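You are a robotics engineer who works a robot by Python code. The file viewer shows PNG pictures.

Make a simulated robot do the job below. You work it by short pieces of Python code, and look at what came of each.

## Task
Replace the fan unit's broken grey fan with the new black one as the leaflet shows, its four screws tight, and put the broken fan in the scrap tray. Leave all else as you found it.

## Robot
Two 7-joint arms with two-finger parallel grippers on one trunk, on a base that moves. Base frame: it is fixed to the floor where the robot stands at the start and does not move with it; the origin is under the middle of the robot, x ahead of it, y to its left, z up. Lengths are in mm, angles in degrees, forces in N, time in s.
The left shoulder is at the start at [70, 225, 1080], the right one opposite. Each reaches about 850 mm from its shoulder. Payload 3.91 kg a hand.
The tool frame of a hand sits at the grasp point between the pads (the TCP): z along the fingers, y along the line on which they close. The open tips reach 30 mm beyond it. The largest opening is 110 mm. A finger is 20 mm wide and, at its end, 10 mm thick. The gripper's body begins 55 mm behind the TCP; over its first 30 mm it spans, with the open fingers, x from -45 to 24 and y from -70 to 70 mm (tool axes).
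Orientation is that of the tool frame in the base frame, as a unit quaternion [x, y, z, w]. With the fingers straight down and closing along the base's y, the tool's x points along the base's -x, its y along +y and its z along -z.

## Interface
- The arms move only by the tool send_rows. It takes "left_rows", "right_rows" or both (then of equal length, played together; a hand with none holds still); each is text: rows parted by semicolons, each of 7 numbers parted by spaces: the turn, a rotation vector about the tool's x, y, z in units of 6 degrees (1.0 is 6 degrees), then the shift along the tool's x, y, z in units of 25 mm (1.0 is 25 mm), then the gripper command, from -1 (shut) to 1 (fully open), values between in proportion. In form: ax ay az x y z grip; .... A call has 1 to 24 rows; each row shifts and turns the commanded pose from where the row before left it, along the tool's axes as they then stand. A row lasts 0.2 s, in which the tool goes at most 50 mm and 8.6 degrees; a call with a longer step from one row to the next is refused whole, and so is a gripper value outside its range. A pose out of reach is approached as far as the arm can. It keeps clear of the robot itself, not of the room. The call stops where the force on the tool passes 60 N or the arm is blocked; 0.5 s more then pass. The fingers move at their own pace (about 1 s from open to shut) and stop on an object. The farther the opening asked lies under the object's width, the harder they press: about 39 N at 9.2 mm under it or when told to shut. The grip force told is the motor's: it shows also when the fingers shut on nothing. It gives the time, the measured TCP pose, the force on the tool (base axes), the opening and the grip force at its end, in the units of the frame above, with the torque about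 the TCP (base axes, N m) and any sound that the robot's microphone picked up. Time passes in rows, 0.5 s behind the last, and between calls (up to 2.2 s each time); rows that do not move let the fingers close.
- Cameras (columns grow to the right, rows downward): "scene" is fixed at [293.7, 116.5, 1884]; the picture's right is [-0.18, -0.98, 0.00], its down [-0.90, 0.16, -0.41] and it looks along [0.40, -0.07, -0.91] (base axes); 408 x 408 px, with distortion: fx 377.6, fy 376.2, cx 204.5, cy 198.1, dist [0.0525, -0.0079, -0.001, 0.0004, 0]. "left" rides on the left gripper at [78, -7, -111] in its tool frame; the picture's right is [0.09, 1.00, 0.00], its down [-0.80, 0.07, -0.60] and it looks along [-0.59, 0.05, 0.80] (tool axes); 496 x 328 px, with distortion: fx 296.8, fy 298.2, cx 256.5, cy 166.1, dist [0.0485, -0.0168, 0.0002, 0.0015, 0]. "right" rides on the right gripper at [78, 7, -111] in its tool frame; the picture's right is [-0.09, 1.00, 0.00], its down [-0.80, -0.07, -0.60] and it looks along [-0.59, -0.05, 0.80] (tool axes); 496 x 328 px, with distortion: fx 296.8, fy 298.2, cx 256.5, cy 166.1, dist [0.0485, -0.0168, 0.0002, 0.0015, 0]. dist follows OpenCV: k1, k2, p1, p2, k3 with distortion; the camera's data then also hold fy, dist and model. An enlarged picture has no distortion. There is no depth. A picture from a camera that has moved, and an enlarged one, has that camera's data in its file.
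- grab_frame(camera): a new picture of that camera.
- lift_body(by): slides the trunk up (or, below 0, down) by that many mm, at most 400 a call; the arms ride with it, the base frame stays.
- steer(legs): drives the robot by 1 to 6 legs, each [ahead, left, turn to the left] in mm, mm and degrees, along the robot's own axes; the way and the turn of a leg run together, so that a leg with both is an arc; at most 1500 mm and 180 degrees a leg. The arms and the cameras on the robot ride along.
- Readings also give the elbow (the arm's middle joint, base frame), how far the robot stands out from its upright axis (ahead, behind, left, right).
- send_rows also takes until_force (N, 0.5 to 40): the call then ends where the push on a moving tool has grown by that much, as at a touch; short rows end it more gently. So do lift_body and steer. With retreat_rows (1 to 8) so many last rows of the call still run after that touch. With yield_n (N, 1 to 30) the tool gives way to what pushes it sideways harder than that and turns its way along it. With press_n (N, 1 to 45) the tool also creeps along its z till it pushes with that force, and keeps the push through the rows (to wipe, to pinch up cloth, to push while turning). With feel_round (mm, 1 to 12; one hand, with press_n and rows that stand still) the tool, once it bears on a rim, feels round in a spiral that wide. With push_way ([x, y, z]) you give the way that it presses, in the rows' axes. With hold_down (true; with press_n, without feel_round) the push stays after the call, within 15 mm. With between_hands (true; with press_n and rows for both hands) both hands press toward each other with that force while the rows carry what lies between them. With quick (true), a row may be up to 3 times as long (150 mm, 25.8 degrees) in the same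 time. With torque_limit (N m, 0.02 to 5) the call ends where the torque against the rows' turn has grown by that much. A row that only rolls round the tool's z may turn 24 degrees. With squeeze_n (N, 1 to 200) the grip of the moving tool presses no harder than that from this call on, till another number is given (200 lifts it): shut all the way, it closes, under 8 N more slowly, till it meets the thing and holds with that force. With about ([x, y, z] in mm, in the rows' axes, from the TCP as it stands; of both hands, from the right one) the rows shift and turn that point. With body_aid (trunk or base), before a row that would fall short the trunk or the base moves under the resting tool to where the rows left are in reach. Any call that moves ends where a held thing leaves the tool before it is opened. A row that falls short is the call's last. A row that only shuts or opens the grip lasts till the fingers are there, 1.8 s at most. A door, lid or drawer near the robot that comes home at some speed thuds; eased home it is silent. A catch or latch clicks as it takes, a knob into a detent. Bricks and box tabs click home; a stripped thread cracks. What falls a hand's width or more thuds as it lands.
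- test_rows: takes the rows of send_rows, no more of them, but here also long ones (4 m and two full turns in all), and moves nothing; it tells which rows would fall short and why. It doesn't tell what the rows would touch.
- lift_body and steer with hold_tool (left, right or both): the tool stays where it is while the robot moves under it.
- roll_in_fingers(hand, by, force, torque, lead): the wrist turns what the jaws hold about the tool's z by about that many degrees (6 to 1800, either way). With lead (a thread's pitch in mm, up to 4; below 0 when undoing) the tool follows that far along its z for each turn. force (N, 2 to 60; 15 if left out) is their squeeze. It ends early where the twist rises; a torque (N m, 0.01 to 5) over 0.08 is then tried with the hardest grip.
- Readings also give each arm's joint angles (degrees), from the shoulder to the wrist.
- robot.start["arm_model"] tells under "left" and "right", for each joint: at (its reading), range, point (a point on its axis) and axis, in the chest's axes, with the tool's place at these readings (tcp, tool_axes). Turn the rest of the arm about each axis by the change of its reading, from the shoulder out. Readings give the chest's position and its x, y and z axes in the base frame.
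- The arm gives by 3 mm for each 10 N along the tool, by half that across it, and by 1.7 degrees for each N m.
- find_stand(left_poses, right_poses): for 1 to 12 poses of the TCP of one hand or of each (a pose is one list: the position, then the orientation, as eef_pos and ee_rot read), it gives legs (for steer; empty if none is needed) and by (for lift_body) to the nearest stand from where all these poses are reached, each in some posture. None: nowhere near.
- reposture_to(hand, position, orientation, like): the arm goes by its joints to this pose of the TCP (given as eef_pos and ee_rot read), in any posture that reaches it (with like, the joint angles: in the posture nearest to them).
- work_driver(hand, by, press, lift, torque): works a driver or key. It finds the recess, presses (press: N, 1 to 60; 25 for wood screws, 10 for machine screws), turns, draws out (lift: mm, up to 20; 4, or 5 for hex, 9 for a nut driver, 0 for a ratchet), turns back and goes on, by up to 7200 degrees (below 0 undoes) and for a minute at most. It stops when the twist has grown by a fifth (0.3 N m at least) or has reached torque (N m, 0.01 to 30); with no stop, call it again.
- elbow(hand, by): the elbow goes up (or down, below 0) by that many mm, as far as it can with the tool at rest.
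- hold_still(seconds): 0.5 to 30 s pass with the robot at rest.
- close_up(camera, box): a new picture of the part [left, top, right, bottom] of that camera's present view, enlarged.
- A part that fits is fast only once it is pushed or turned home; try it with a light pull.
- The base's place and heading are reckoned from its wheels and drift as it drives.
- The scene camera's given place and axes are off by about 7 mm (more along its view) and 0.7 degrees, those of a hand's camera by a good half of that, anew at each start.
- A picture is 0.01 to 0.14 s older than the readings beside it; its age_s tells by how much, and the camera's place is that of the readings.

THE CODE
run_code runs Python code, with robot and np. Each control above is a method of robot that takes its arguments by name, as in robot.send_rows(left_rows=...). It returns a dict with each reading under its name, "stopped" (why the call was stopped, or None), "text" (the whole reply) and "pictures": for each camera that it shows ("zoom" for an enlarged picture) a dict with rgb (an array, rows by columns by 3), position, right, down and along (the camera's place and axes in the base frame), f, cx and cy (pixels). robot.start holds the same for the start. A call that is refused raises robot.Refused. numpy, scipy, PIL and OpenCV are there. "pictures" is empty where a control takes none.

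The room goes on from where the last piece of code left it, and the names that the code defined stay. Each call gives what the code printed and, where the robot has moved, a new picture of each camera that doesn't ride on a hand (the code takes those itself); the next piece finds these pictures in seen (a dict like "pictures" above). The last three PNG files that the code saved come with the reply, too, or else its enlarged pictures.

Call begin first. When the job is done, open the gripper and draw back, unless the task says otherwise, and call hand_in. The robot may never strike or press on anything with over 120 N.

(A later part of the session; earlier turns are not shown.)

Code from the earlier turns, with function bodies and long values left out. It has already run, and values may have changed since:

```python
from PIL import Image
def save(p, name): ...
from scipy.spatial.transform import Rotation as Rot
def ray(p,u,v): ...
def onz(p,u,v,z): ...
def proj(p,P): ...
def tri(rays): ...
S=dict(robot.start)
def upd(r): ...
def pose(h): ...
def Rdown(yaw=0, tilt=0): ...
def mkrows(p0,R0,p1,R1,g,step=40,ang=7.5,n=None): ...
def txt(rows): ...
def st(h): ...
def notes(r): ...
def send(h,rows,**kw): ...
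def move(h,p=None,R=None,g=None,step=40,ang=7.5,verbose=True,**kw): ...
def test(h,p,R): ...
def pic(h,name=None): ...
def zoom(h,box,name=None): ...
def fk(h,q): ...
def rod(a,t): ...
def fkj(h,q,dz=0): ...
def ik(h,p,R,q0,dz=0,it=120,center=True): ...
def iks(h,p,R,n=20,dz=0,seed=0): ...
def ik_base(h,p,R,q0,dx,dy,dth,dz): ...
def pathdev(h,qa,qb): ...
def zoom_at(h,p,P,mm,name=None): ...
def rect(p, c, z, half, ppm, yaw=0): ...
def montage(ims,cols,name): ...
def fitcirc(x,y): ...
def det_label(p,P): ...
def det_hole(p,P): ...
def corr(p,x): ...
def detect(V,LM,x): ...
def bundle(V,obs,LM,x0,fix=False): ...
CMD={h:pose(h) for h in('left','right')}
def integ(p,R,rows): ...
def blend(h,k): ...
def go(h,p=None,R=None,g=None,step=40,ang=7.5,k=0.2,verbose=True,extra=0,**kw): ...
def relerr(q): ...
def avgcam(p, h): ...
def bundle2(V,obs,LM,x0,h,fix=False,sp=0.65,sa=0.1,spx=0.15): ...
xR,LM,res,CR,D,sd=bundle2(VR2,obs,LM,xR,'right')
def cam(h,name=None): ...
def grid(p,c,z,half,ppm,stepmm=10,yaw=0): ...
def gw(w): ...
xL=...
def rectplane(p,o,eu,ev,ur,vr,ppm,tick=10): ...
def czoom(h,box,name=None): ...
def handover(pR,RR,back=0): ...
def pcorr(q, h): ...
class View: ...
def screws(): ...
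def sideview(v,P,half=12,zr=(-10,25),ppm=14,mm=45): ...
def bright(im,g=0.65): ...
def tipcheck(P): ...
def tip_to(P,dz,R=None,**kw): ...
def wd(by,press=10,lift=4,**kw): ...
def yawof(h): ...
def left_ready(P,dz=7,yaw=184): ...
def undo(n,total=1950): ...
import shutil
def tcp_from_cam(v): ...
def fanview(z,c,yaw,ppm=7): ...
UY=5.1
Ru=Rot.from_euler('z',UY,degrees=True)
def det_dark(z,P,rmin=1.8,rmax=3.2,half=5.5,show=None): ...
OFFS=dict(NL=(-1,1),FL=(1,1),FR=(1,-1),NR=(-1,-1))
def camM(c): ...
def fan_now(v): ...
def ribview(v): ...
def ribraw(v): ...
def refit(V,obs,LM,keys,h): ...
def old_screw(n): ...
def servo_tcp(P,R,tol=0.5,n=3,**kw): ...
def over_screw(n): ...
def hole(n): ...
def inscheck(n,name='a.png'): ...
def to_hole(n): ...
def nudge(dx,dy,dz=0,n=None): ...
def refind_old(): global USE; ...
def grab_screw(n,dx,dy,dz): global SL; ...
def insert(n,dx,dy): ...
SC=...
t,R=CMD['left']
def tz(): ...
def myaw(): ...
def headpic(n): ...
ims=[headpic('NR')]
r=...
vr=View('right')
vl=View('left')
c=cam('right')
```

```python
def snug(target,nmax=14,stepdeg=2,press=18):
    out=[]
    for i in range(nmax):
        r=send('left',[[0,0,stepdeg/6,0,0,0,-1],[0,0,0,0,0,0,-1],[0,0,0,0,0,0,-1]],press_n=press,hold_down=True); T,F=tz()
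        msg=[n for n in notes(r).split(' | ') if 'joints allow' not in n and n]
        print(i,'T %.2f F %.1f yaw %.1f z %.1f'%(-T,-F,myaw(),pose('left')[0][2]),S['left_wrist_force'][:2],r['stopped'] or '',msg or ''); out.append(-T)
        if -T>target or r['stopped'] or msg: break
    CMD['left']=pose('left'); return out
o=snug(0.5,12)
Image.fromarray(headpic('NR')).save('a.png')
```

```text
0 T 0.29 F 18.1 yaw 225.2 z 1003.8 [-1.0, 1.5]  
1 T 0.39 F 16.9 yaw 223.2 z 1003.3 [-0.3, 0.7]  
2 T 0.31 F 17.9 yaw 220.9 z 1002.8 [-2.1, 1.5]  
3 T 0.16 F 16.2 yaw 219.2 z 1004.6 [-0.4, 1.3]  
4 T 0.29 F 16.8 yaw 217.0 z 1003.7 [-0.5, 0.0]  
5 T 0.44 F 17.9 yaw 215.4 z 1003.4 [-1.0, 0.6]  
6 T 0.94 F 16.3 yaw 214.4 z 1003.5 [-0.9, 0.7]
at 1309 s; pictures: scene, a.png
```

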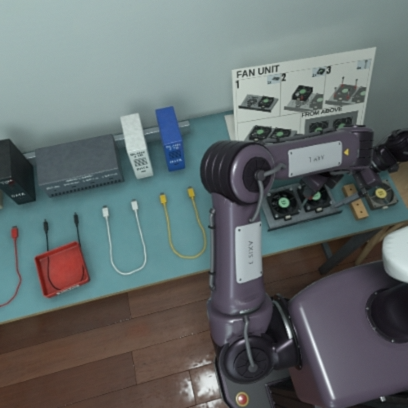

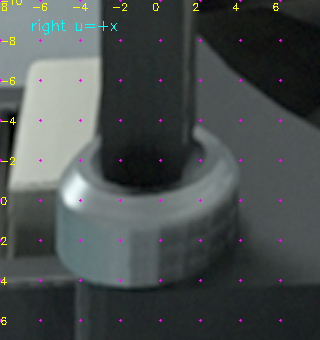

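```python
def relieve():
    for i in range(4):
        T,F=tz()
        if -T<0.2: break
        r=send('left',[[0,0,-min(1.5,-T*1.7)/6,0,0,0,-1],[0,0,0,0,0,0,-1]],press_n=10,hold_down=True); print(' relieve',tz(),notes(r)[:0])
    r=send('left',[[0,0,0,0,0,-0.12,-1]]*4); CMD['left']=pose('left'); print(r['stopped'],notes(r)); st('left')
relieve()
tipcheck(SC['NR']); shutil.copy('a.png','b.png')
left_ready(SC['FL']+[0,0.3,0],dz=9); tipcheck(SC['FL'])
```

```text
relieve (-0.3790022990205432, -10.587206215448496) 
 relieve (-0.11960714553854318, -8.195984563714719) 
None left joints allow a turn about the tool's z of: [140.0, -140.0]
left p [ 672.6 -236.1 1007.9] z [0.012, 0.008, -1.0] y [0.572, -0.82, 0.0] F [1.7, 0.5, -11.8] T [-0.05, -0.31, 0.18] w 28.9 gf 38.7 J [131.2, -4.1, -114.1, 98.0, -57.4, 36.0, 44.6] t 1311.7
['G', 'B0', 'B1', 'B2', 'B3'] [-1.39  0.79  0.88  0.    0.25 -0.45] ['G'] [ 0.81 -1.92 -0.86  0.22  0.07  0.05]
go left at [ 737.3 -159.5 1014.4] err [-0.13 -1.42  0.9 ] [-0.12  0.11 -0.22] F [0.4, 0.4, -0.3] w 28.9 stopped None []
left p [ 737.3 -159.5 1014.4] z [-0.002, -0.002, -1.0] y [0.066, -0.998, 0.002] F [0.4, 0.4, -0.3] T [0.03, 0.01, -0.01] w 28.9 gf 38.8 J [135.5, 1.7, -128.5, 95.7, -48.7, 41.8, 3.4] t 1315.3
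['B0', 'B1', 'B2', 'B3'] [-0.45  0.11  0.29 -0.04 -0.11 -0.  ] [] [0. 0. 0. 0. 0. 0.]
at 1315 s; pictures: scene, b.png, a.png
```

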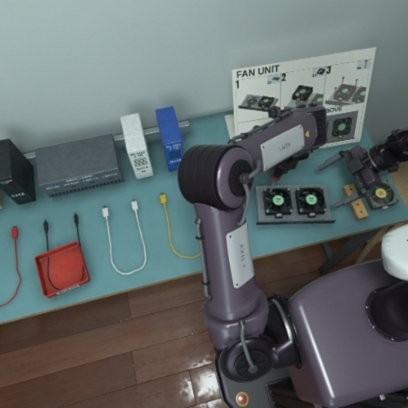

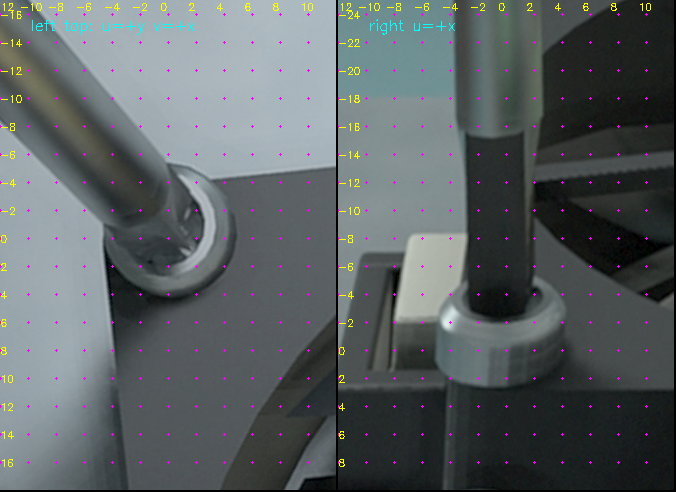

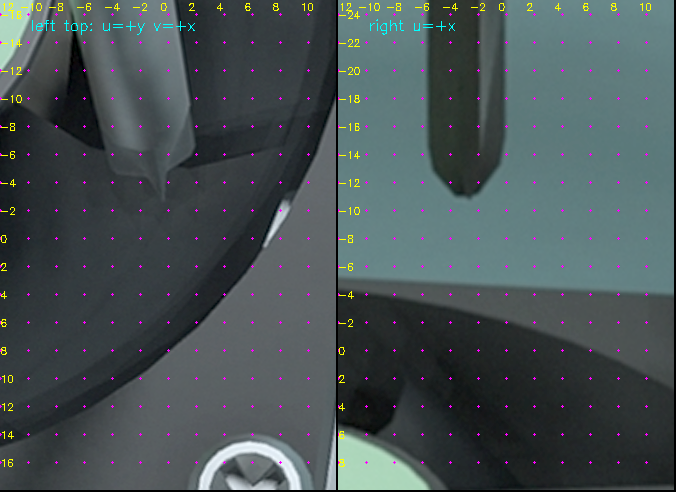

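```python
t,R=CMD['left']; go('left',[t[0]-20,t[1]-30,1060],step=15)
USE=['B0','B1','B2','B3','Y']
vl=View('left'); vr=View('right'); print(vl.used,vl.x,vr.used)
a=grid(vl.c,[690,-250],837.5,140,3,20)
montage([a,zoom('scene',[250,160,380,250])['rgb']],2,'a.png')
save(vr.c,'b.png')
```

```text
go left at [ 714.4 -187.  1062.7] err [-3.    1.36  2.7 ] [ 0.02  0.09 -0.29] F [0.5, 0.1, -0.9] w 28.9 stopped None []
['B0', 'B1', 'B2', 'B3'] [-0.24 -0.46 -0.    0.05 -0.02 -0.11] []
at 1317 s; pictures: scene, a.png, b.png
```

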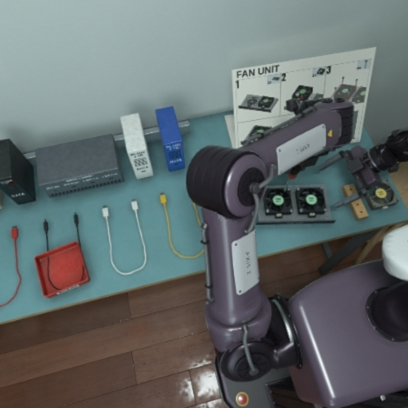

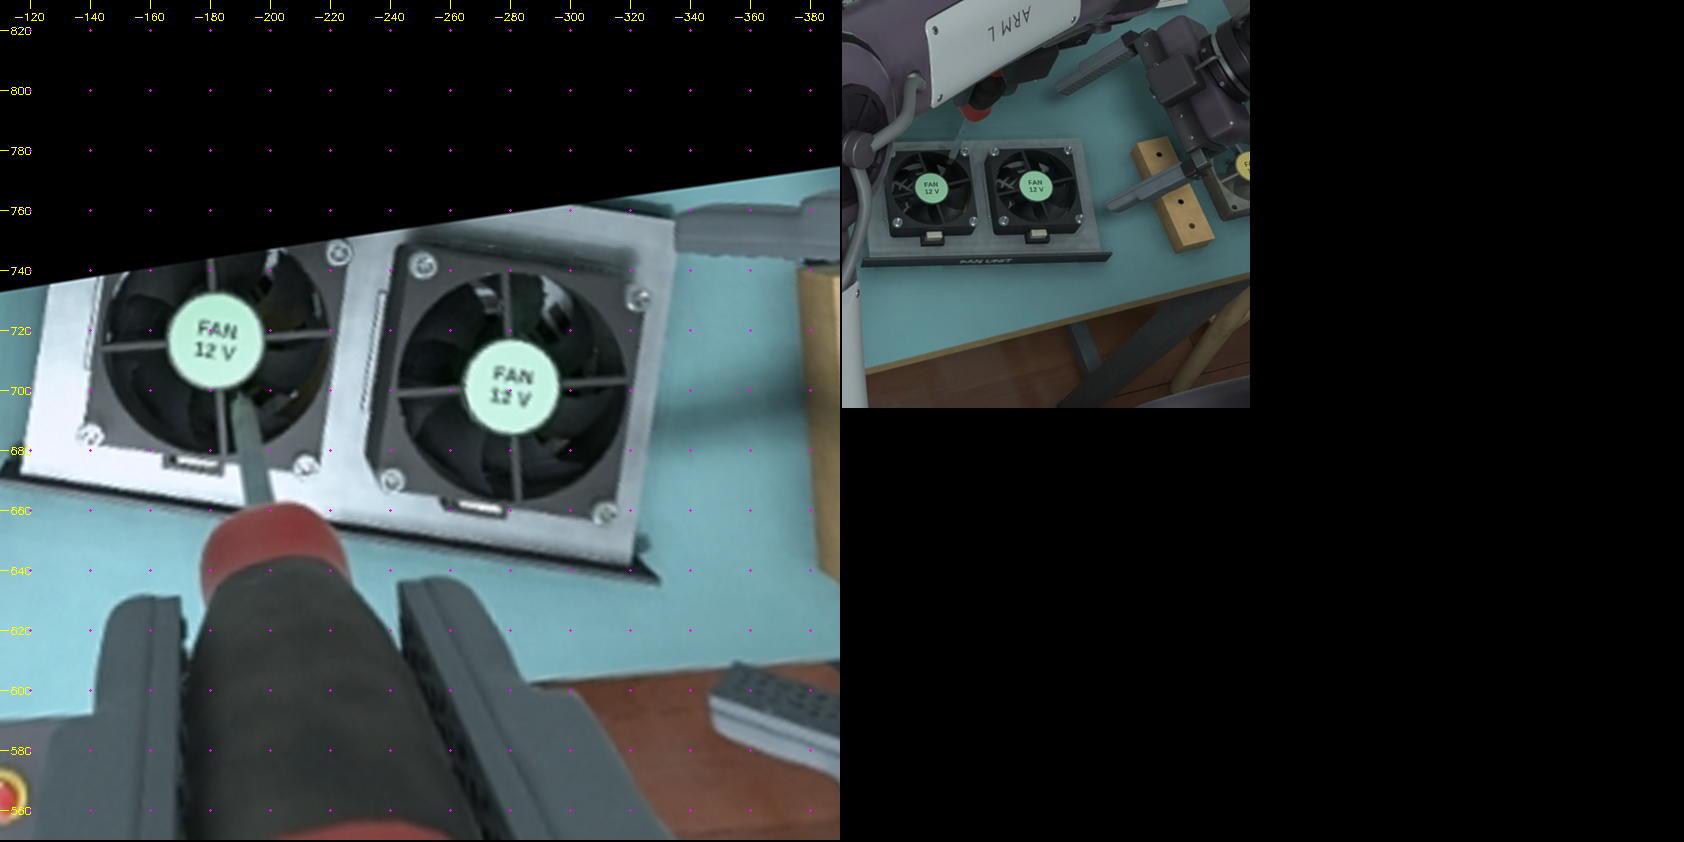

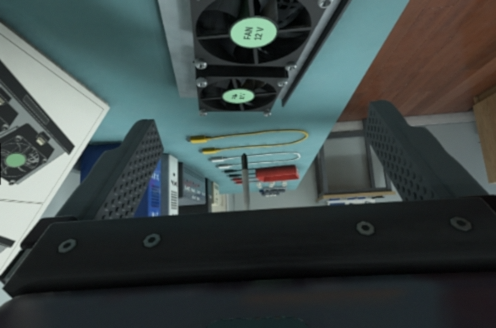

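```python
LM['N']=np.array([716.5,-182,837.4]); LM['G']=np.array([701,-280.5,837.86])
def relocate(poses):
    global UY,Ru,SC,USE
    V=[]
    for P,yaw in poses:
        go('left',P,Rdown(yaw),extra=1,verbose=False); V.append(pic('left'))
    obs=[o for o in detect(V,LM,xL)]
    L,res=refit(V,obs,LM,['N','G'],'left'); print(L,[(o[0],o[1]) for o in obs],np.abs(res).max(1)); LM.update(L)
    d=LM['N']-LM['G']; UY=np.degrees(np.arctan2(-d[0],d[1])); Ru=Rot.from_euler('z',UY,degrees=True); print('yaw',UY,'dist',np.linalg.norm(d[:2]))
    SC={n:np.array([LM['N'][0],LM['N'][1],840])+Ru.apply([a*35.75,b*35.75,0]) for n,(a,b) in OFFS.items()}
    USE=['G','N','B0','B1','B2','B3']
relocate([([690,-225,1050],184),([680,-190,1040],184),([670,-230,1040],184)])
vl=View('left'); vr=View('right'); print(vl.used,vl.x,vr.used,vr.x)
top=[];side=[]
for n in SC:
    z=vl.z(SC[n],20); top.append(bright(rect(z,SC[n],842.5,7,22)[0]))
    side.append(bright(sideview(vr,SC[n],half=7,zr=(-6,8),ppm=22,mm=20)))
montage(top+side,4,'a.png'); print(list(SC))
t,R=tcp_from_cam(vl); print(t)
zl=vl.z(t+R.apply([0,0,165]),30); M=R.as_matrix()
a=rectplane(zl,t+R.apply([0,0,164.5]),M[:,1],-M[:,0],(-10,10),(-10,10),20,2)
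zr=vr.z(t+R.apply([0,0,150]),50); b=rectplane(zr,t+R.apply([0,0,164.5]),M[:,0],M[:,2],(-10,10),(-25,5),14,2)
montage([bright(a),bright(b)],2,'b.png')
```

```text
{'N': array([ 716.5 , -184.19,  837.4 ]), 'G': array([ 701.25, -280.72,  837.88])} [(0, 'G'), (0, 'B0'), (0, 'B1'), (0, 'B2'), (0, 'B3'), (1, 'G'), (1, 'B0'), (1, 'B1'), (1, 'B2'), (1, 'B3'), (2, 'B0'), (2, 'B1'), (2, 'B2'), (2, 'B3')] [0.02 0.13 0.1  0.04 0.09 0.02 0.05 0.05 0.05 0.04 0.05 0.06 0.11 0.08]
yaw -8.978570200290614 dist 97.72680203602918
['B0', 'B1', 'B2', 'B3'] [-0.38 -0.48 -0.09  0.06 -0.03 -0.1 ] ['G', 'N'] [-0.69 -0.49  1.19  0.32 -0.13  0.04]
['NL', 'FL', 'FR', 'NR']
[ 670.32 -229.89 1039.38]
at 1320 s; pictures: scene, a.png, b.png
```

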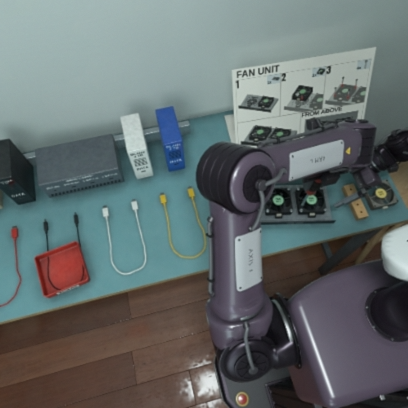

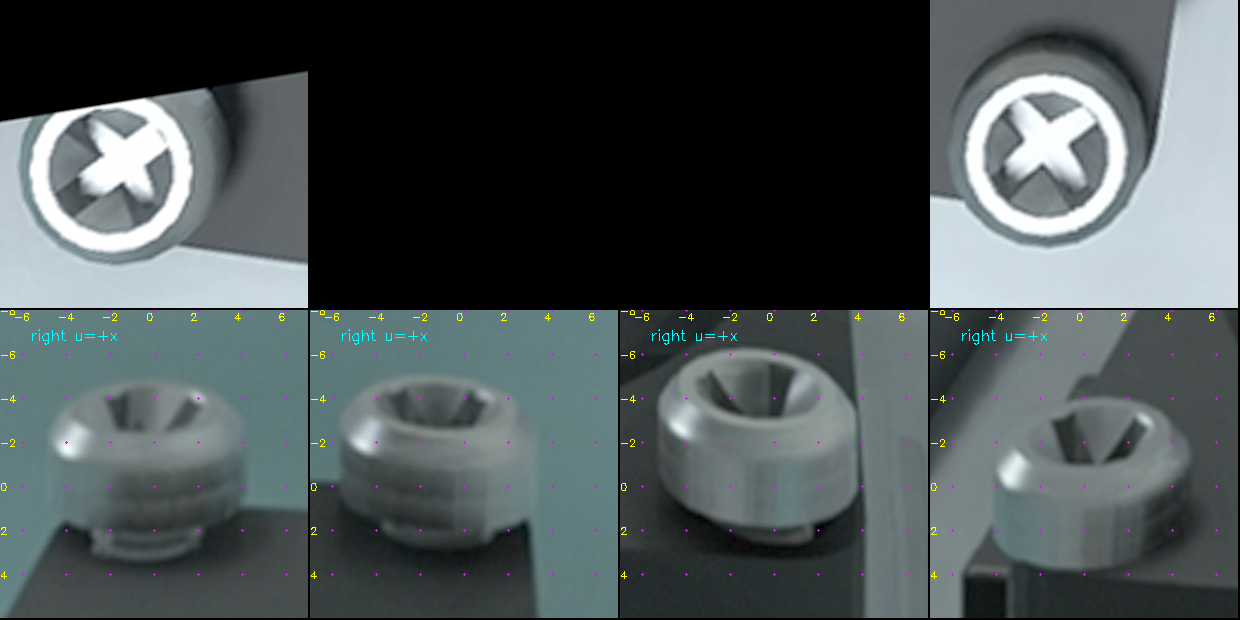

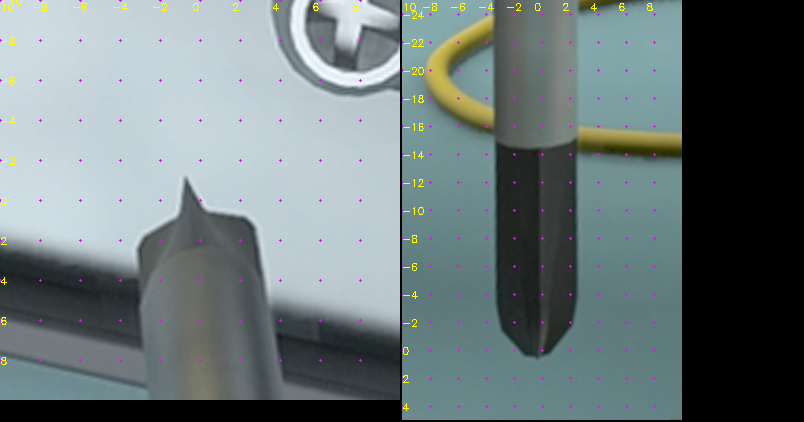

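```python
LM['N']=np.array([716.8,-181.7,837.4])
relocate([([740,-225,1050],184),([735,-205,1040],184),([725,-240,1045],184),([745,-150,1045],184)])
def left_ready(P,dz=7,yaw=184):
    t,R=CMD['left']
    if t[2]<1030:
        r=go('left',[t[0],t[1],1030],verbose=False,step=2,until_force=3)
        if r['stopped']: raise RuntimeError('bit sticks')
    if abs(S['left_joint angles'][6])>90: go('left',None,Rdown((yawof('left')+184)/2),verbose=False)
    tip_to(P,30,Rdown(yaw),verbose=False)
    tip_to(P,dz+6,Rdown(yaw),verbose=False,k=0.3); tip_to(P,dz,Rdown(yaw),step=5,extra=1); st('left')
print(SC)
left_ready(SC['FL'],dz=9); tipcheck(SC['FL'])
```

```text
{'N': array([ 716.3 , -182.3 ,  837.32]), 'G': array([ 701.23, -280.56,  837.97])} [(0, 'G'), (0, 'N'), (0, 'B0'), (0, 'B1'), (0, 'B2'), (0, 'B3'), (1, 'G'), (1, 'N'), (1, 'B0'), (1, 'B1'), (1, 'B2'), (1, 'B3'), (2, 'G'), (2, 'N'), (2, 'B0'), (2, 'B1'), (2, 'B2'), (2, 'B3'), (3, 'G'), (3, 'N'), (3, 'B0'), (3, 'B1'), (3, 'B2'), (3, 'B3')] [0.04 0.02 0.54 0.15 0.11 0.1  0.01 0.05 0.12 0.12 0.06 0.04 0.04 0.03 0.06 0.1  0.04 0.08 0.04 0.03 0.13 0.12 0.13 0.11]
yaw -8.721095810486618 dist 99.40452968852381
{'NL': array([ 686.38, -141.54,  840.  ]), 'FL': array([ 757.06, -152.39,  840.  ]), 'FR': array([ 746.22, -223.06,  840.  ]), 'NR': array([ 675.54, -212.22,  840.  ])}
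go left at [ 756.7 -152.3 1012.7] err [-0.16  0.1  -0.8 ] [-0.11 -0.    0.01] F [0.1, 0.3, -1.0] w 28.9 stopped None []
left p [ 756.7 -152.3 1012.7] z [0.0, -0.002, -1.0] y [0.07, -0.998, 0.002] F [0.1, 0.3, -1.0] T [0.0, -0.02, -0.03] w 28.9 gf 39.1 J [134.5, 0.6, -130.8, 91.8, -48.3, 43.1, 1.1] t 1328.0
['G', 'B1', 'B2', 'B3'] [-0.07  0.16  0.32 -0.01 -0.02 -0.08] ['G', 'N'] [-0.3  -0.32  0.34  0.12  0.01 -0.  ]
at 1328 s; pictures: scene, a.png
```

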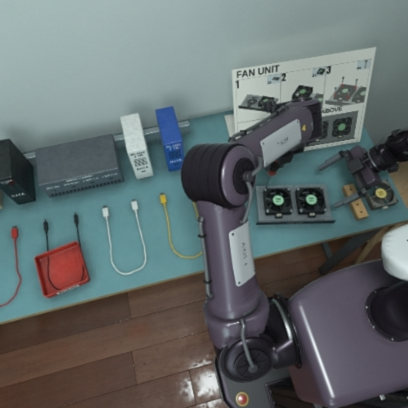

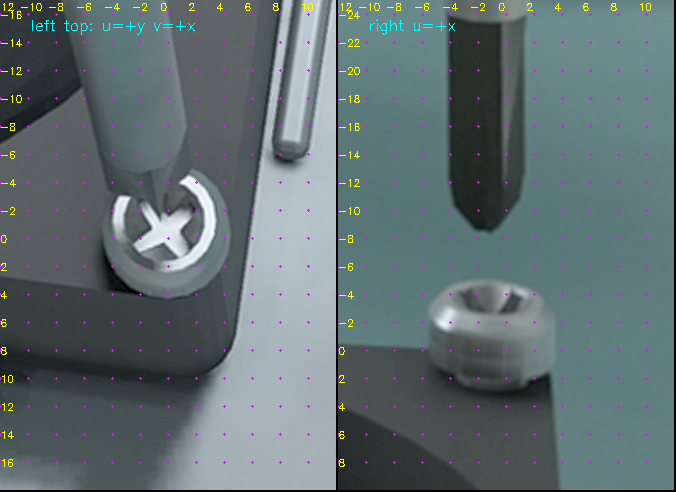

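```python
ims=[]
for i in range(3):
    r=wd(1500,torque=0.7); ims.append(headpic('FL'))
    if r['stopped'] or '|' in notes(r): break
montage(ims,3,'a.png')
```

```text
WD None | turned: 909.0 | sim 59 s wall 105 s
left p [ 756.7 -152.9 1008.8] z [-0.009, 0.005, -1.0] y [-0.68, 0.734, 0.01] F [-0.3, 0.4, -0.3] T [-0.01, -0.04, -0.01] w 28.9 gf 38.3 J [144.6, -9.3, -146.9, 94.8, -18.5, 49.2, -123.1] t 1386.9
WD the twist has grown | turned: 32.0 | stopped: the twist has grown | sim 9 s wall 13 s
left p [ 757.4 -151.  1004. ] z [0.001, -0.002, -1.0] y [0.974, -0.226, 0.002] F [0.2, 0.2, -1.1] T [-0.06, -0.01, 0.01] w 29.0 gf 38.9 J [126.9, 4.3, -122.5, 89.8, -60.6, 36.5, 67.3] t 1395.5
at 1395 s; pictures: scene, a.png
```

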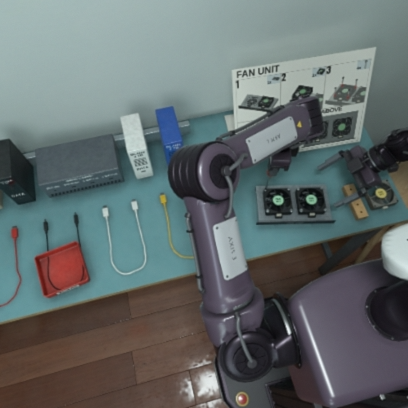

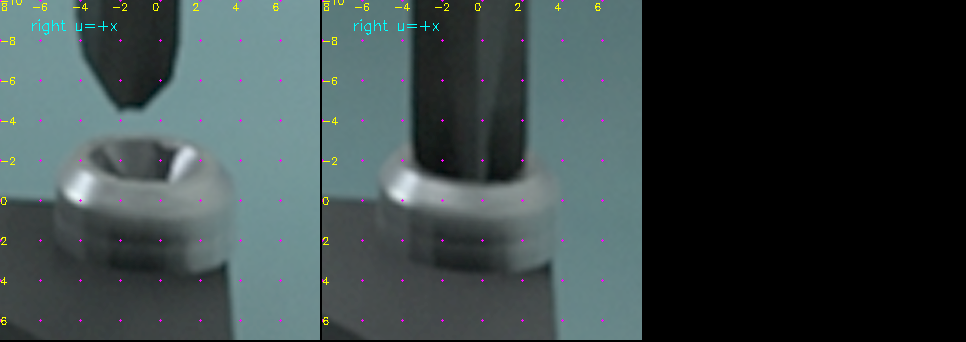

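```python
r=send('left',[[0,0,0,0,0,0,-1]]*6,press_n=15,hold_down=True); print(r['stopped'],notes(r),tz(),myaw())
o=snug(0.55,30,stepdeg=1.5,press=15)
Image.fromarray(headpic('FL')).save('a.png'); print(View('right').x)
```

```text
None left joints allow a turn about the tool's z of: [260.0, -110.0] (0.03041470348740664, -13.700791873988399) 257.0868695736376
0 T 0.17 F 14.7 yaw 255.7 z 1003.9 [-1.9, 0.4]  
1 T 0.68 F 14.1 yaw 255.3 z 1003.8 [-1.8, 0.6]  
[-0.3   0.    0.51  0.1  -0.06  0.01]
at 1398 s; pictures: scene, a.png
```

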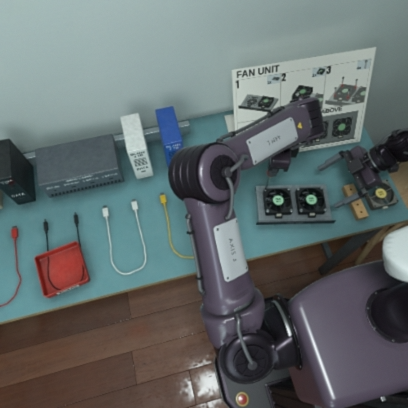

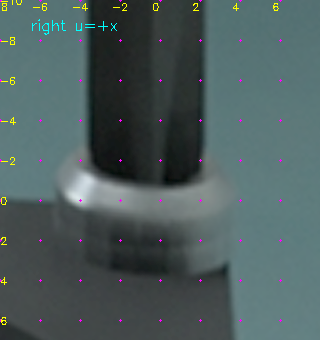

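```python
def relieve():
    for i in range(5):
        T,F=tz()
        if -T<0.04: break
        r=send('left',[[0,0,-(-T*1.7+0.6)/6,0,0,0,-1],[0,0,0,0,0,0,-1],[0,0,0,0,0,0,-1]],press_n=8,hold_down=True); print(' relieve',np.round(tz(),2),myaw())
    r=send('left',[[0,0,0,0,0,-0.04,-1]]*2); print(np.round(tz(),2),pose('left')[0])
    r=send('left',[[0,0,0,0,0,-0.03,-1]]*3); print(np.round(tz(),2),pose('left')[0])
    if tz()[1]>3: print('STICKS'); CMD['left']=pose('left'); return False
    r=send('left',[[0,0,0,0,0,-0.04,-1]]*8,until_force=3); CMD['left']=pose('left'); print(r['stopped'],np.round(tz(),2),pose('left')[0])
    return not r['stopped'] and tz()[1]<3
ok=relieve(); print(ok); Image.fromarray(headpic('FL')).save('b.png')
if ok: left_ready(SC['NL'],dz=9); tipcheck(SC['NL'])
```

```text
relieve [-0.09 -6.8 ] 255.87063639020892
 relieve [-0.03 -6.5 ] 256.3530481577976
[-0.02 -2.8 ] [ 756.8 -152.1 1003. ]
[-0.06 -0.4 ] [ 757.5 -150.4 1003.6]
stopped in row 3 (left hand): the force on the tool changed by as much as was asked; the commanded pose now lies on the row's line, as far along as the tool got [-0.01 -0.  ] [ 757.9 -151.2 1004.2]
False
at 1403 s; pictures: scene, b.png
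```

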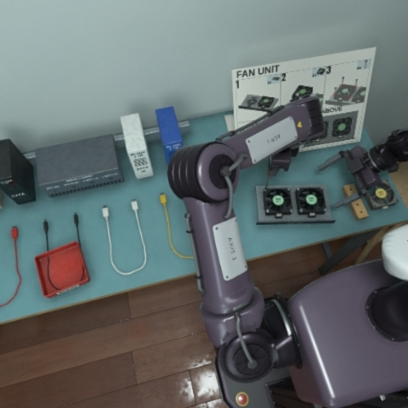

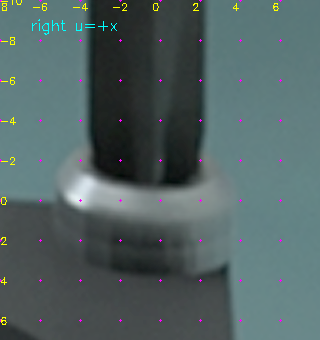

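```python
def free_bit():
    z0=pose('left')[0][2]
    for i in range(8):
        r=send('left',[[0,0,-1.0/6,0,0,0,-1],[0,0,0,0,0,0,-1],[0,0,0,0,0,0,-1]]); T,F=tz(); print(' back',np.round([-T,-F],2),'%.1f'%myaw(),S['left_wrist_force'],S['left_ft_torque'])
        r=send('left',[[0,0,0,0,0,-0.03,-1]]*10,until_force=4); CMD['left']=pose('left'); print(' lift',bool(r['stopped']),np.round(tz(),2),pose('left')[0])
        if not r['stopped'] and tz()[1]<3: return True
        if -T<-0.12: return False
    return False
ok=free_bit(); print(ok); Image.fromarray(headpic('FL')).save('b.png')
```

```text
back [-0.01 -2.09] 257.3 [-0.7, -0.2, -2.1] [-0.07, 0.1, -0.01]
 lift False [0.04 1.  ] [ 757.6 -152.  1011.1]
True
at 1406 s; pictures: scene, b.png
```

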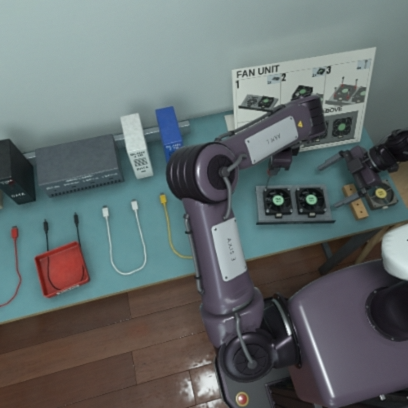

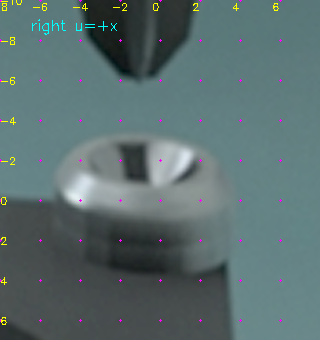

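```python
left_ready(SC['NL'],dz=9); tipcheck(SC['NL'])
```

```text
go left at [ 685.6 -141.2 1013.4] err [-0.58  0.36 -0.1 ] [-0.    0.11  0.01] F [0.3, -0.7, -0.7] w 28.9 stopped None []
left p [ 685.6 -141.2 1013.4] z [-0.002, -0.0, -1.0] y [0.07, -0.998, -0.0] F [0.3, -0.7, -0.7] T [-0.03, 0.01, -0.01] w 28.9 gf 38.6 J [139.1, 7.9, -126.1, 108.9, -48.2, 37.7, 9.2] t 1412.0
['G'] [ 0.18 -0.3  -0.21  0.05  0.04 -0.01] ['G', 'N'] [-0.33  0.04  0.22  0.05 -0.13  0.01]
at 1412 s; pictures: scene, a.png
```

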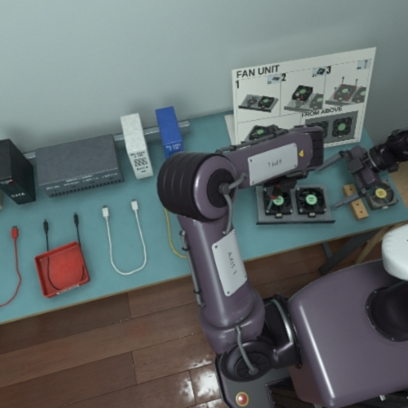

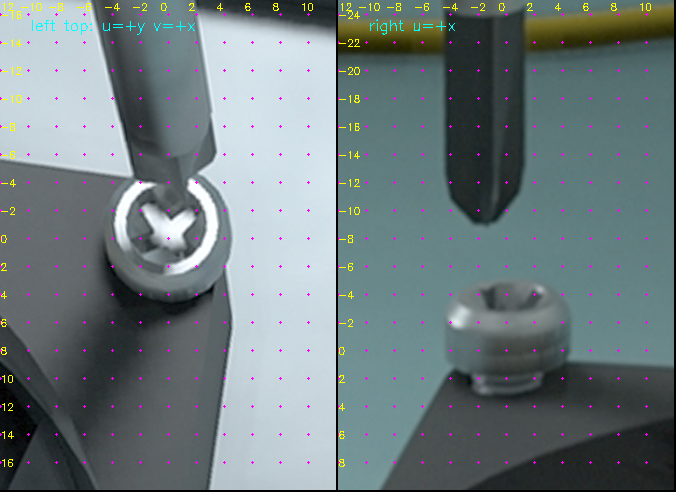

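```python
def drive_home(n):
    ims=[]
    for i in range(3):
        r=wd(1500,torque=0.7); ims.append(headpic(n))
        if r['stopped'] or '|' in notes(r): break
    if r['stopped'] and 'twist' in r['stopped']:
        r=send('left',[[0,0,0,0,0,0,-1]]*6,press_n=15,hold_down=True); print(r['stopped'],tz(),myaw())
        o=snug(0.55,30,stepdeg=1.3,press=15); ims.append(headpic(n))
    montage(ims,4,'a.png'); print(View('right').x)
t,R=CMD['left']; go('left',t+[1.2,-0.6,0],k=0)
drive_home('NL')
```

```text
go left at [ 687.2 -141.3 1014.3] err [-0.07  0.79  0.82] [-0.    0.09  0.01] F [-0.8, -1.0, -0.8] w 28.9 stopped None []
WD None | turned: 918.0 | sim 62 s wall 112 s
left p [ 685.4 -140.3 1008.8] z [-0.007, 0.002, -1.0] y [-0.534, 0.846, 0.006] F [-0.3, 0.7, -0.4] T [-0.04, -0.03, 0.02] w 29.0 gf 38.7 J [149.7, -1.3, -139.3, 110.9, -24.8, 41.9, -132.0] t 1474.6
WD the twist has grown | turned: 142.0 | stopped: the twist has grown | sim 13 s wall 26 s
left p [ 686.7 -139.8 1003.8] z [0.002, -0.009, -1.0] y [-0.466, -0.885, 0.007] F [-0.2, 0.2, -1.6] T [-0.02, 0.04, 0.05] w 29.4 gf 39.4 J [136.7, 8.9, -125.4, 109.3, -49.3, 35.0, -23.2] t 1487.9
None (-0.07048684973699475, -14.506657733154663) 152.3434964096782
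0 T 0.43 F 13.2 yaw 151.5 z 1004.5 [-0.2, 0.1]  
1 T 0.73 F 14.8 yaw 151.3 z 1002.6 [-1.9, 0.4]  
[ 0.6  -0.27  0.04  0.11 -0.18  0.09]
at 1491 s; pictures: scene, a.png
```

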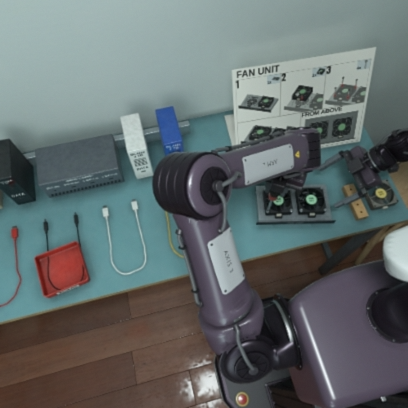

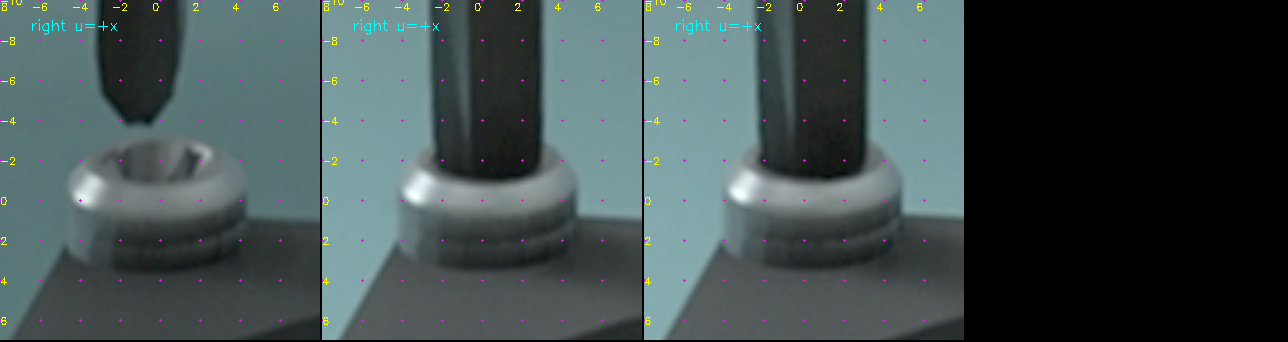

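```python
ok=relieve()
if not ok: ok=free_bit()
print(ok); Image.fromarray(headpic('NL')).save('b.png')
if ok: left_ready(SC['FR'],dz=9); tipcheck(SC['FR'])
```

```text
relieve [-0.19 -7.71] 151.64719709030066
 relieve [-0.01 -7.9 ] 152.232801509012
[-0.13 -3.1 ] [ 686.3 -140.7 1003.7]
[-0.03  4.41] [ 685.7 -140.8 1003.2]
STICKS
 back [-0.  -0.8] 153.4 [-0.1, 0.4, -0.8] [0.0, -0.01, 0.0]
 lift False [-0.02  0.6 ] [ 686.5 -139.8 1013.2]
True
go left at [ 745.9 -222.9 1013.5] err [-0.12  0.17  0.  ] [-0.12  0.11  0.13] F [0.3, -0.8, -0.1] w 28.7 stopped None []
left p [ 745.9 -222.9 1013.5] z [-0.002, -0.002, -1.0] y [0.072, -0.997, 0.002] F [0.3, -0.8, -0.1] T [0.0, 0.0, -0.03] w 28.7 gf 39.1 J [127.6, -6.5, -120.5, 82.9, -58.9, 41.1, 0.8] t 1502.3
['N', 'B1', 'B2', 'B3'] [ 0.09 -0.4   0.33  0.08  0.02 -0.12] ['G', 'N'] [ 0.09 -0.21  0.34  0.11 -0.01  0.02]
at 1502 s; pictures: scene, b.png, a.png
```

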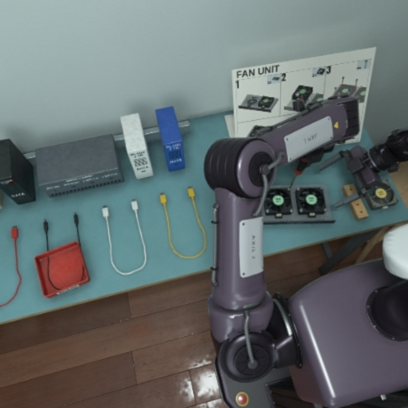

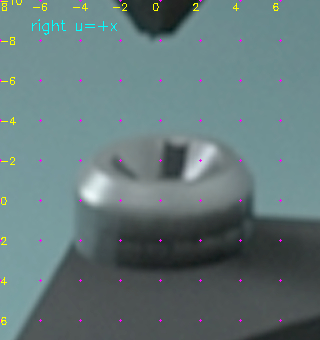

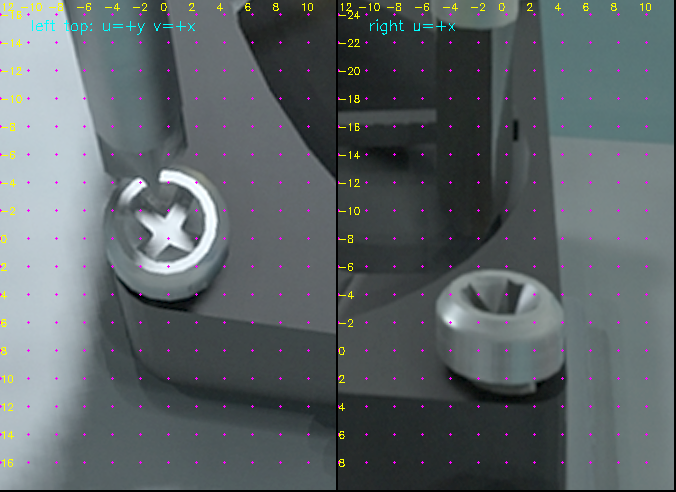

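```python
t,R=CMD['left']; go('left',t+[1.3,0.5,0.7],k=0)
drive_home('FR')
```

```text
go left at [ 746.8 -222.7 1014.1] err [-0.49 -0.16 -0.1 ] [-0.09  0.09 -0.01] F [1.0, 0.6, -1.2] w 28.7 stopped None []
WD None | turned: 741.0 | sim 64 s wall 105 s
left p [ 745.7 -222.9 1008.4] z [-0.001, -0.013, -1.0] y [-0.866, -0.5, 0.007] F [0.2, 0.8, -1.1] T [0.01, -0.03, 0.0] w 29.1 gf 39.3 J [138.6, -12.4, -135.9, 88.4, -30.2, 48.1, -46.2] t 1566.6
WD it turns no further | turned: 182.0 | stopped: it turns no further | sim 9 s wall 19 s
left p [ 747.1 -221.1 1008.2] z [-0.003, -0.01, -1.0] y [-0.832, -0.555, 0.008] F [0.4, -0.5, -0.9] T [0.05, 0.0, 0.01] w 29.1 gf 39.0 J [140.0, -13.5, -137.9, 88.8, -26.2, 48.9, -40.0] t 1575.6
[ 0.26 -0.14  0.3   0.1  -0.04  0.04]
at 1576 s; pictures: scene, a.png
```

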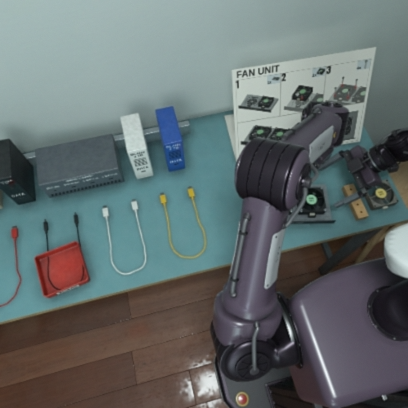

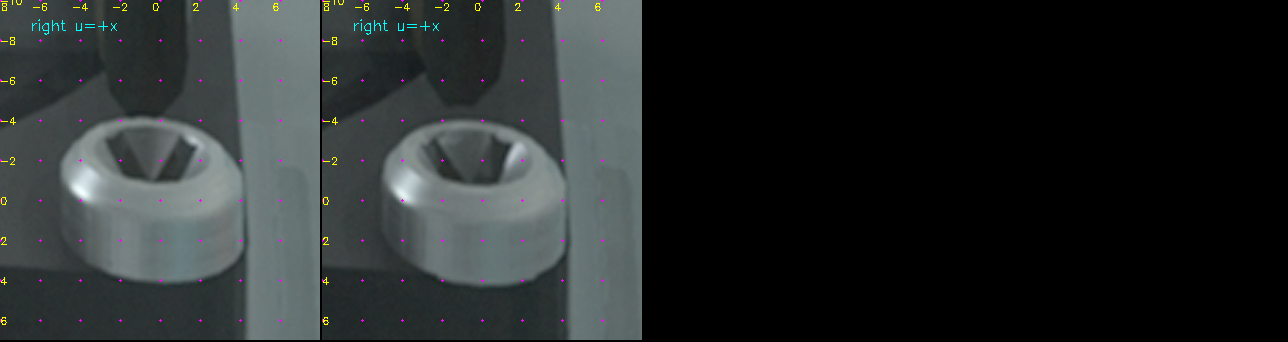

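```python
left_ready(SC['FR']+[0.8,0.3,0],dz=7.5); tipcheck(SC['FR'])
```

```text
go left at [ 746.5 -223.1 1012.1] err [-0.32 -0.33  0.1 ] [ 0.   -0.11  0.24] F [0.0, 0.5, -1.4] w 29.1 stopped None []
left p [ 746.5 -223.1 1012.1] z [0.002, 0.0, -1.0] y [0.074, -0.997, 0.0] F [0.0, 0.5, -1.4] T [0.02, 0.0, 0.05] w 29.1 gf 39.9 J [127.5, -6.4, -119.7, 82.4, -60.5, 40.9, -0.2] t 1581.8
['N', 'B1', 'B2', 'B3'] [-0.16 -0.29 -0.06  0.04 -0.06  0.03] ['G', 'N'] [ 0.17 -0.18  0.29  0.1  -0.04  0.04]
at 1582 s; pictures: scene, a.png
```

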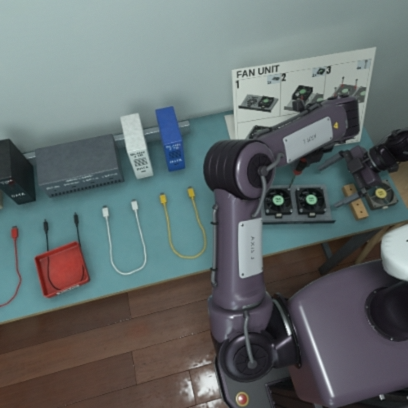

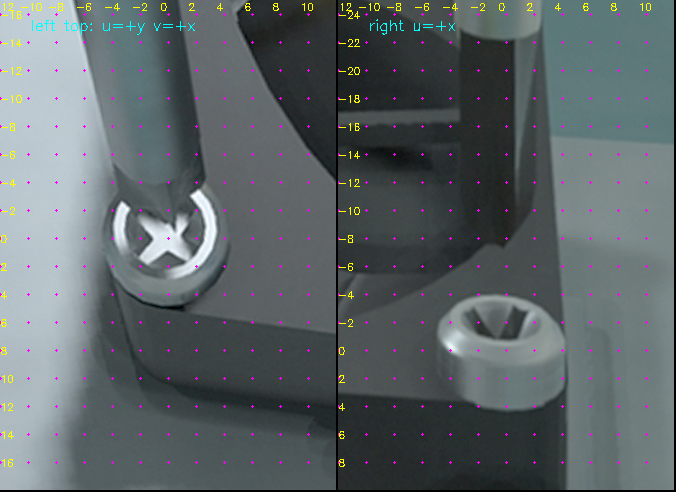

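```python
t,R=CMD['left']; go('left',t,Rdown(211),k=0)
r=go('left',t+[0,0,-11],step=0.8,k=0,until_force=4); st('left')
r=send('left',[[0,0,0,0,0,0,-1]]*8,press_n=15,hold_down=True); print(r['stopped'],tz(),myaw()); st('left')
tipcheck(SC['FR'])
```

```text
go left at [ 746.8 -223.5 1012.2] err [ 0.05 -0.66  0.18] [0.22 0.06 0.07] F [0.6, 0.5, -0.3] w 29.1 stopped None []
go left at [ 746.4 -224.3 1005.3] err [-0.35 -1.46  4.28] [ 0.14 -0.08 -0.04] F [0.4, 0.8, -0.1] w 29.1 stopped stopped in row 12 (left hand): the force on the tool changed by as much as was asked; the commanded pose now lies on the row's line, as far along as the tool got ["stopped in row 12 (left hand): the force on the tool changed by as much as was asked; the commanded pose now lies on the row's line, as far along as the tool got"]
left p [ 746.4 -224.3 1005.3] z [0.001, 0.002, -1.0] y [0.514, -0.858, -0.001] F [0.4, 0.8, -0.1] T [0.0, -0.08, 0.0] w 29.1 gf 38.6 J [122.9, -5.5, -115.2, 80.5, -67.2, 36.5, 22.8] t 1586.0
None (-0.15870748068098894, -13.680375083724048) 211.3264379174023
left p [ 746.3 -224.1 1004.7] z [0.005, 0.012, -1.0] y [0.52, -0.854, -0.007] F [0.4, 1.4, 13.7] T [0.35, -0.04, 0.16] w 29.1 gf 38.8 J [122.6, -6.1, -115.5, 79.9, -67.5, 36.3, 23.0] t 1587.8
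['N', 'B0', 'B1'] [-0.1   0.16  0.98  0.02 -0.03 -0.16] ['G', 'N'] [ 0.04 -0.63 -0.09  0.11 -0.01  0.01]
at 1588 s; pictures: scene, a.png
```

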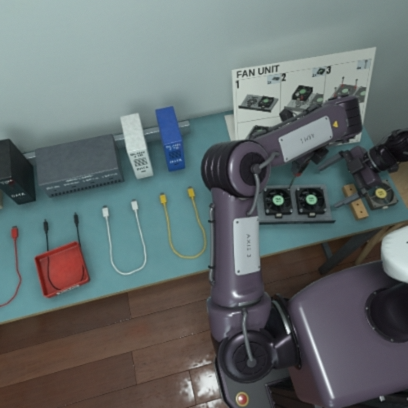

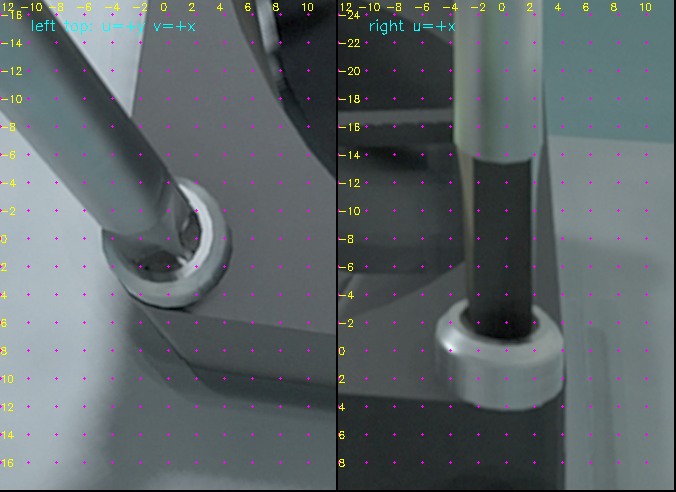

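```python
o=snug(0.58,36,stepdeg=1.3,press=15)
Image.fromarray(headpic('FR')).save('a.png'); print(View('right').x)
```

```text
0 T 0.18 F 15.3 yaw 210.4 z 1003.4 [1.3, 1.4]  
1 T 0.23 F 14.2 yaw 209.3 z 1002.4 [0.4, 1.5]  
2 T 0.21 F 14.4 yaw 208.0 z 1002.4 [0.4, 1.9]  
3 T 0.18 F 12.9 yaw 206.5 z 1002.4 [-0.1, 1.2]  
4 T 0.20 F 15.4 yaw 205.3 z 1003.3 [0.4, 2.0]  
5 T 0.10 F 14.3 yaw 203.8 z 1003.2 [0.9, 1.1]  
6 T 0.14 F 15.6 yaw 202.5 z 1003.2 [0.4, 1.3]  
7 T 0.20 F 13.9 yaw 201.3 z 1003.2 [0.8, 2.1]  
8 T 0.15 F 12.6 yaw 199.9 z 1004.6 [0.9, 2.1]  
9 T 0.21 F 14.0 yaw 198.5 z 1004.6 [-0.6, 1.5]  
10 T 0.15 F 15.1 yaw 197.2 z 1005.0 [0.4, 1.7]  
11 T 0.15 F 14.3 yaw 196.0 z 1003.4 [0.9, 1.7]  
12 T 0.11 F 15.4 yaw 194.9 z 1004.1 [0.4, 1.6]  
13 T 0.11 F 15.5 yaw 193.3 z 1003.5 [-0.1, 0.8]  
14 T 0.16 F 14.4 yaw 192.2 z 1003.5 [0.0, 1.6]  
15 T 0.22 F 14.3 yaw 191.0 z 1003.6 [0.7, 0.0]  
16 T 0.26 F 14.6 yaw 189.9 z 1003.5 [0.2, 1.0]  
17 T 0.24 F 13.8 yaw 188.4 z 1003.3 [-0.4, 1.6]  
18 T 0.18 F 15.1 yaw 187.3 z 1003.5 [-0.2, 0.4]  
19 T 0.15 F 15.6 yaw 185.6 z 1004.6 [1.3, 1.0]  
20 T 0.27 F 14.0 yaw 184.6 z 1004.3 [-0.8, 0.4]  
21 T 0.17 F 14.2 yaw 183.1 z 1004.3 [-0.1, 0.9]  
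22 T 0.27 F 14.9 yaw 182.1 z 1003.5 [-0.2, 1.4]  
23 T 0.11 F 14.9 yaw 180.5 z 1003.1 [0.4, -0.6]  
24 T 0.13 F 14.9 yaw 179.2 z 1003.1 [0.5, 0.6]  
25 T 0.16 F 14.8 yaw 178.3 z 1003.4 [0.3, 1.2]  
26 T 0.16 F 14.8 yaw 176.7 z 1003.4 [-0.6, 0.9]  
27 T 0.29 F 13.9 yaw 175.3 z 1003.4 [0.0, 0.5]  
28 T 0.17 F 13.9 yaw 174.2 z 1003.8 [0.6, 1.5]  
29 T 0.31 F 13.9 yaw 172.8 z 1003.4 [0.5, 0.2]  
30 T 0.26 F 13.8 yaw 171.7 z 1004.4 [0.0, 0.6]  
31 T 0.28 F 15.3 yaw 170.2 z 1002.9 [-0.5, 0.4]  
32 T 0.30 F 14.9 yaw 169.1 z 1002.9 [-0.7, 1.2]  
33 T 0.25 F 14.0 yaw 167.6 z 1004.6 [-0.4, 1.2]  
34 T 0.28 F 16.2 yaw 166.3 z 1004.3 [0.4, 0.6]  
35 T 0.28 F 14.4 yaw 165.1 z 1004.3 [-0.5, 0.4]  
[-0.4  -0.35  0.44  0.17 -0.12  0.02]
at 1619 s; pictures: scene, a.png
```

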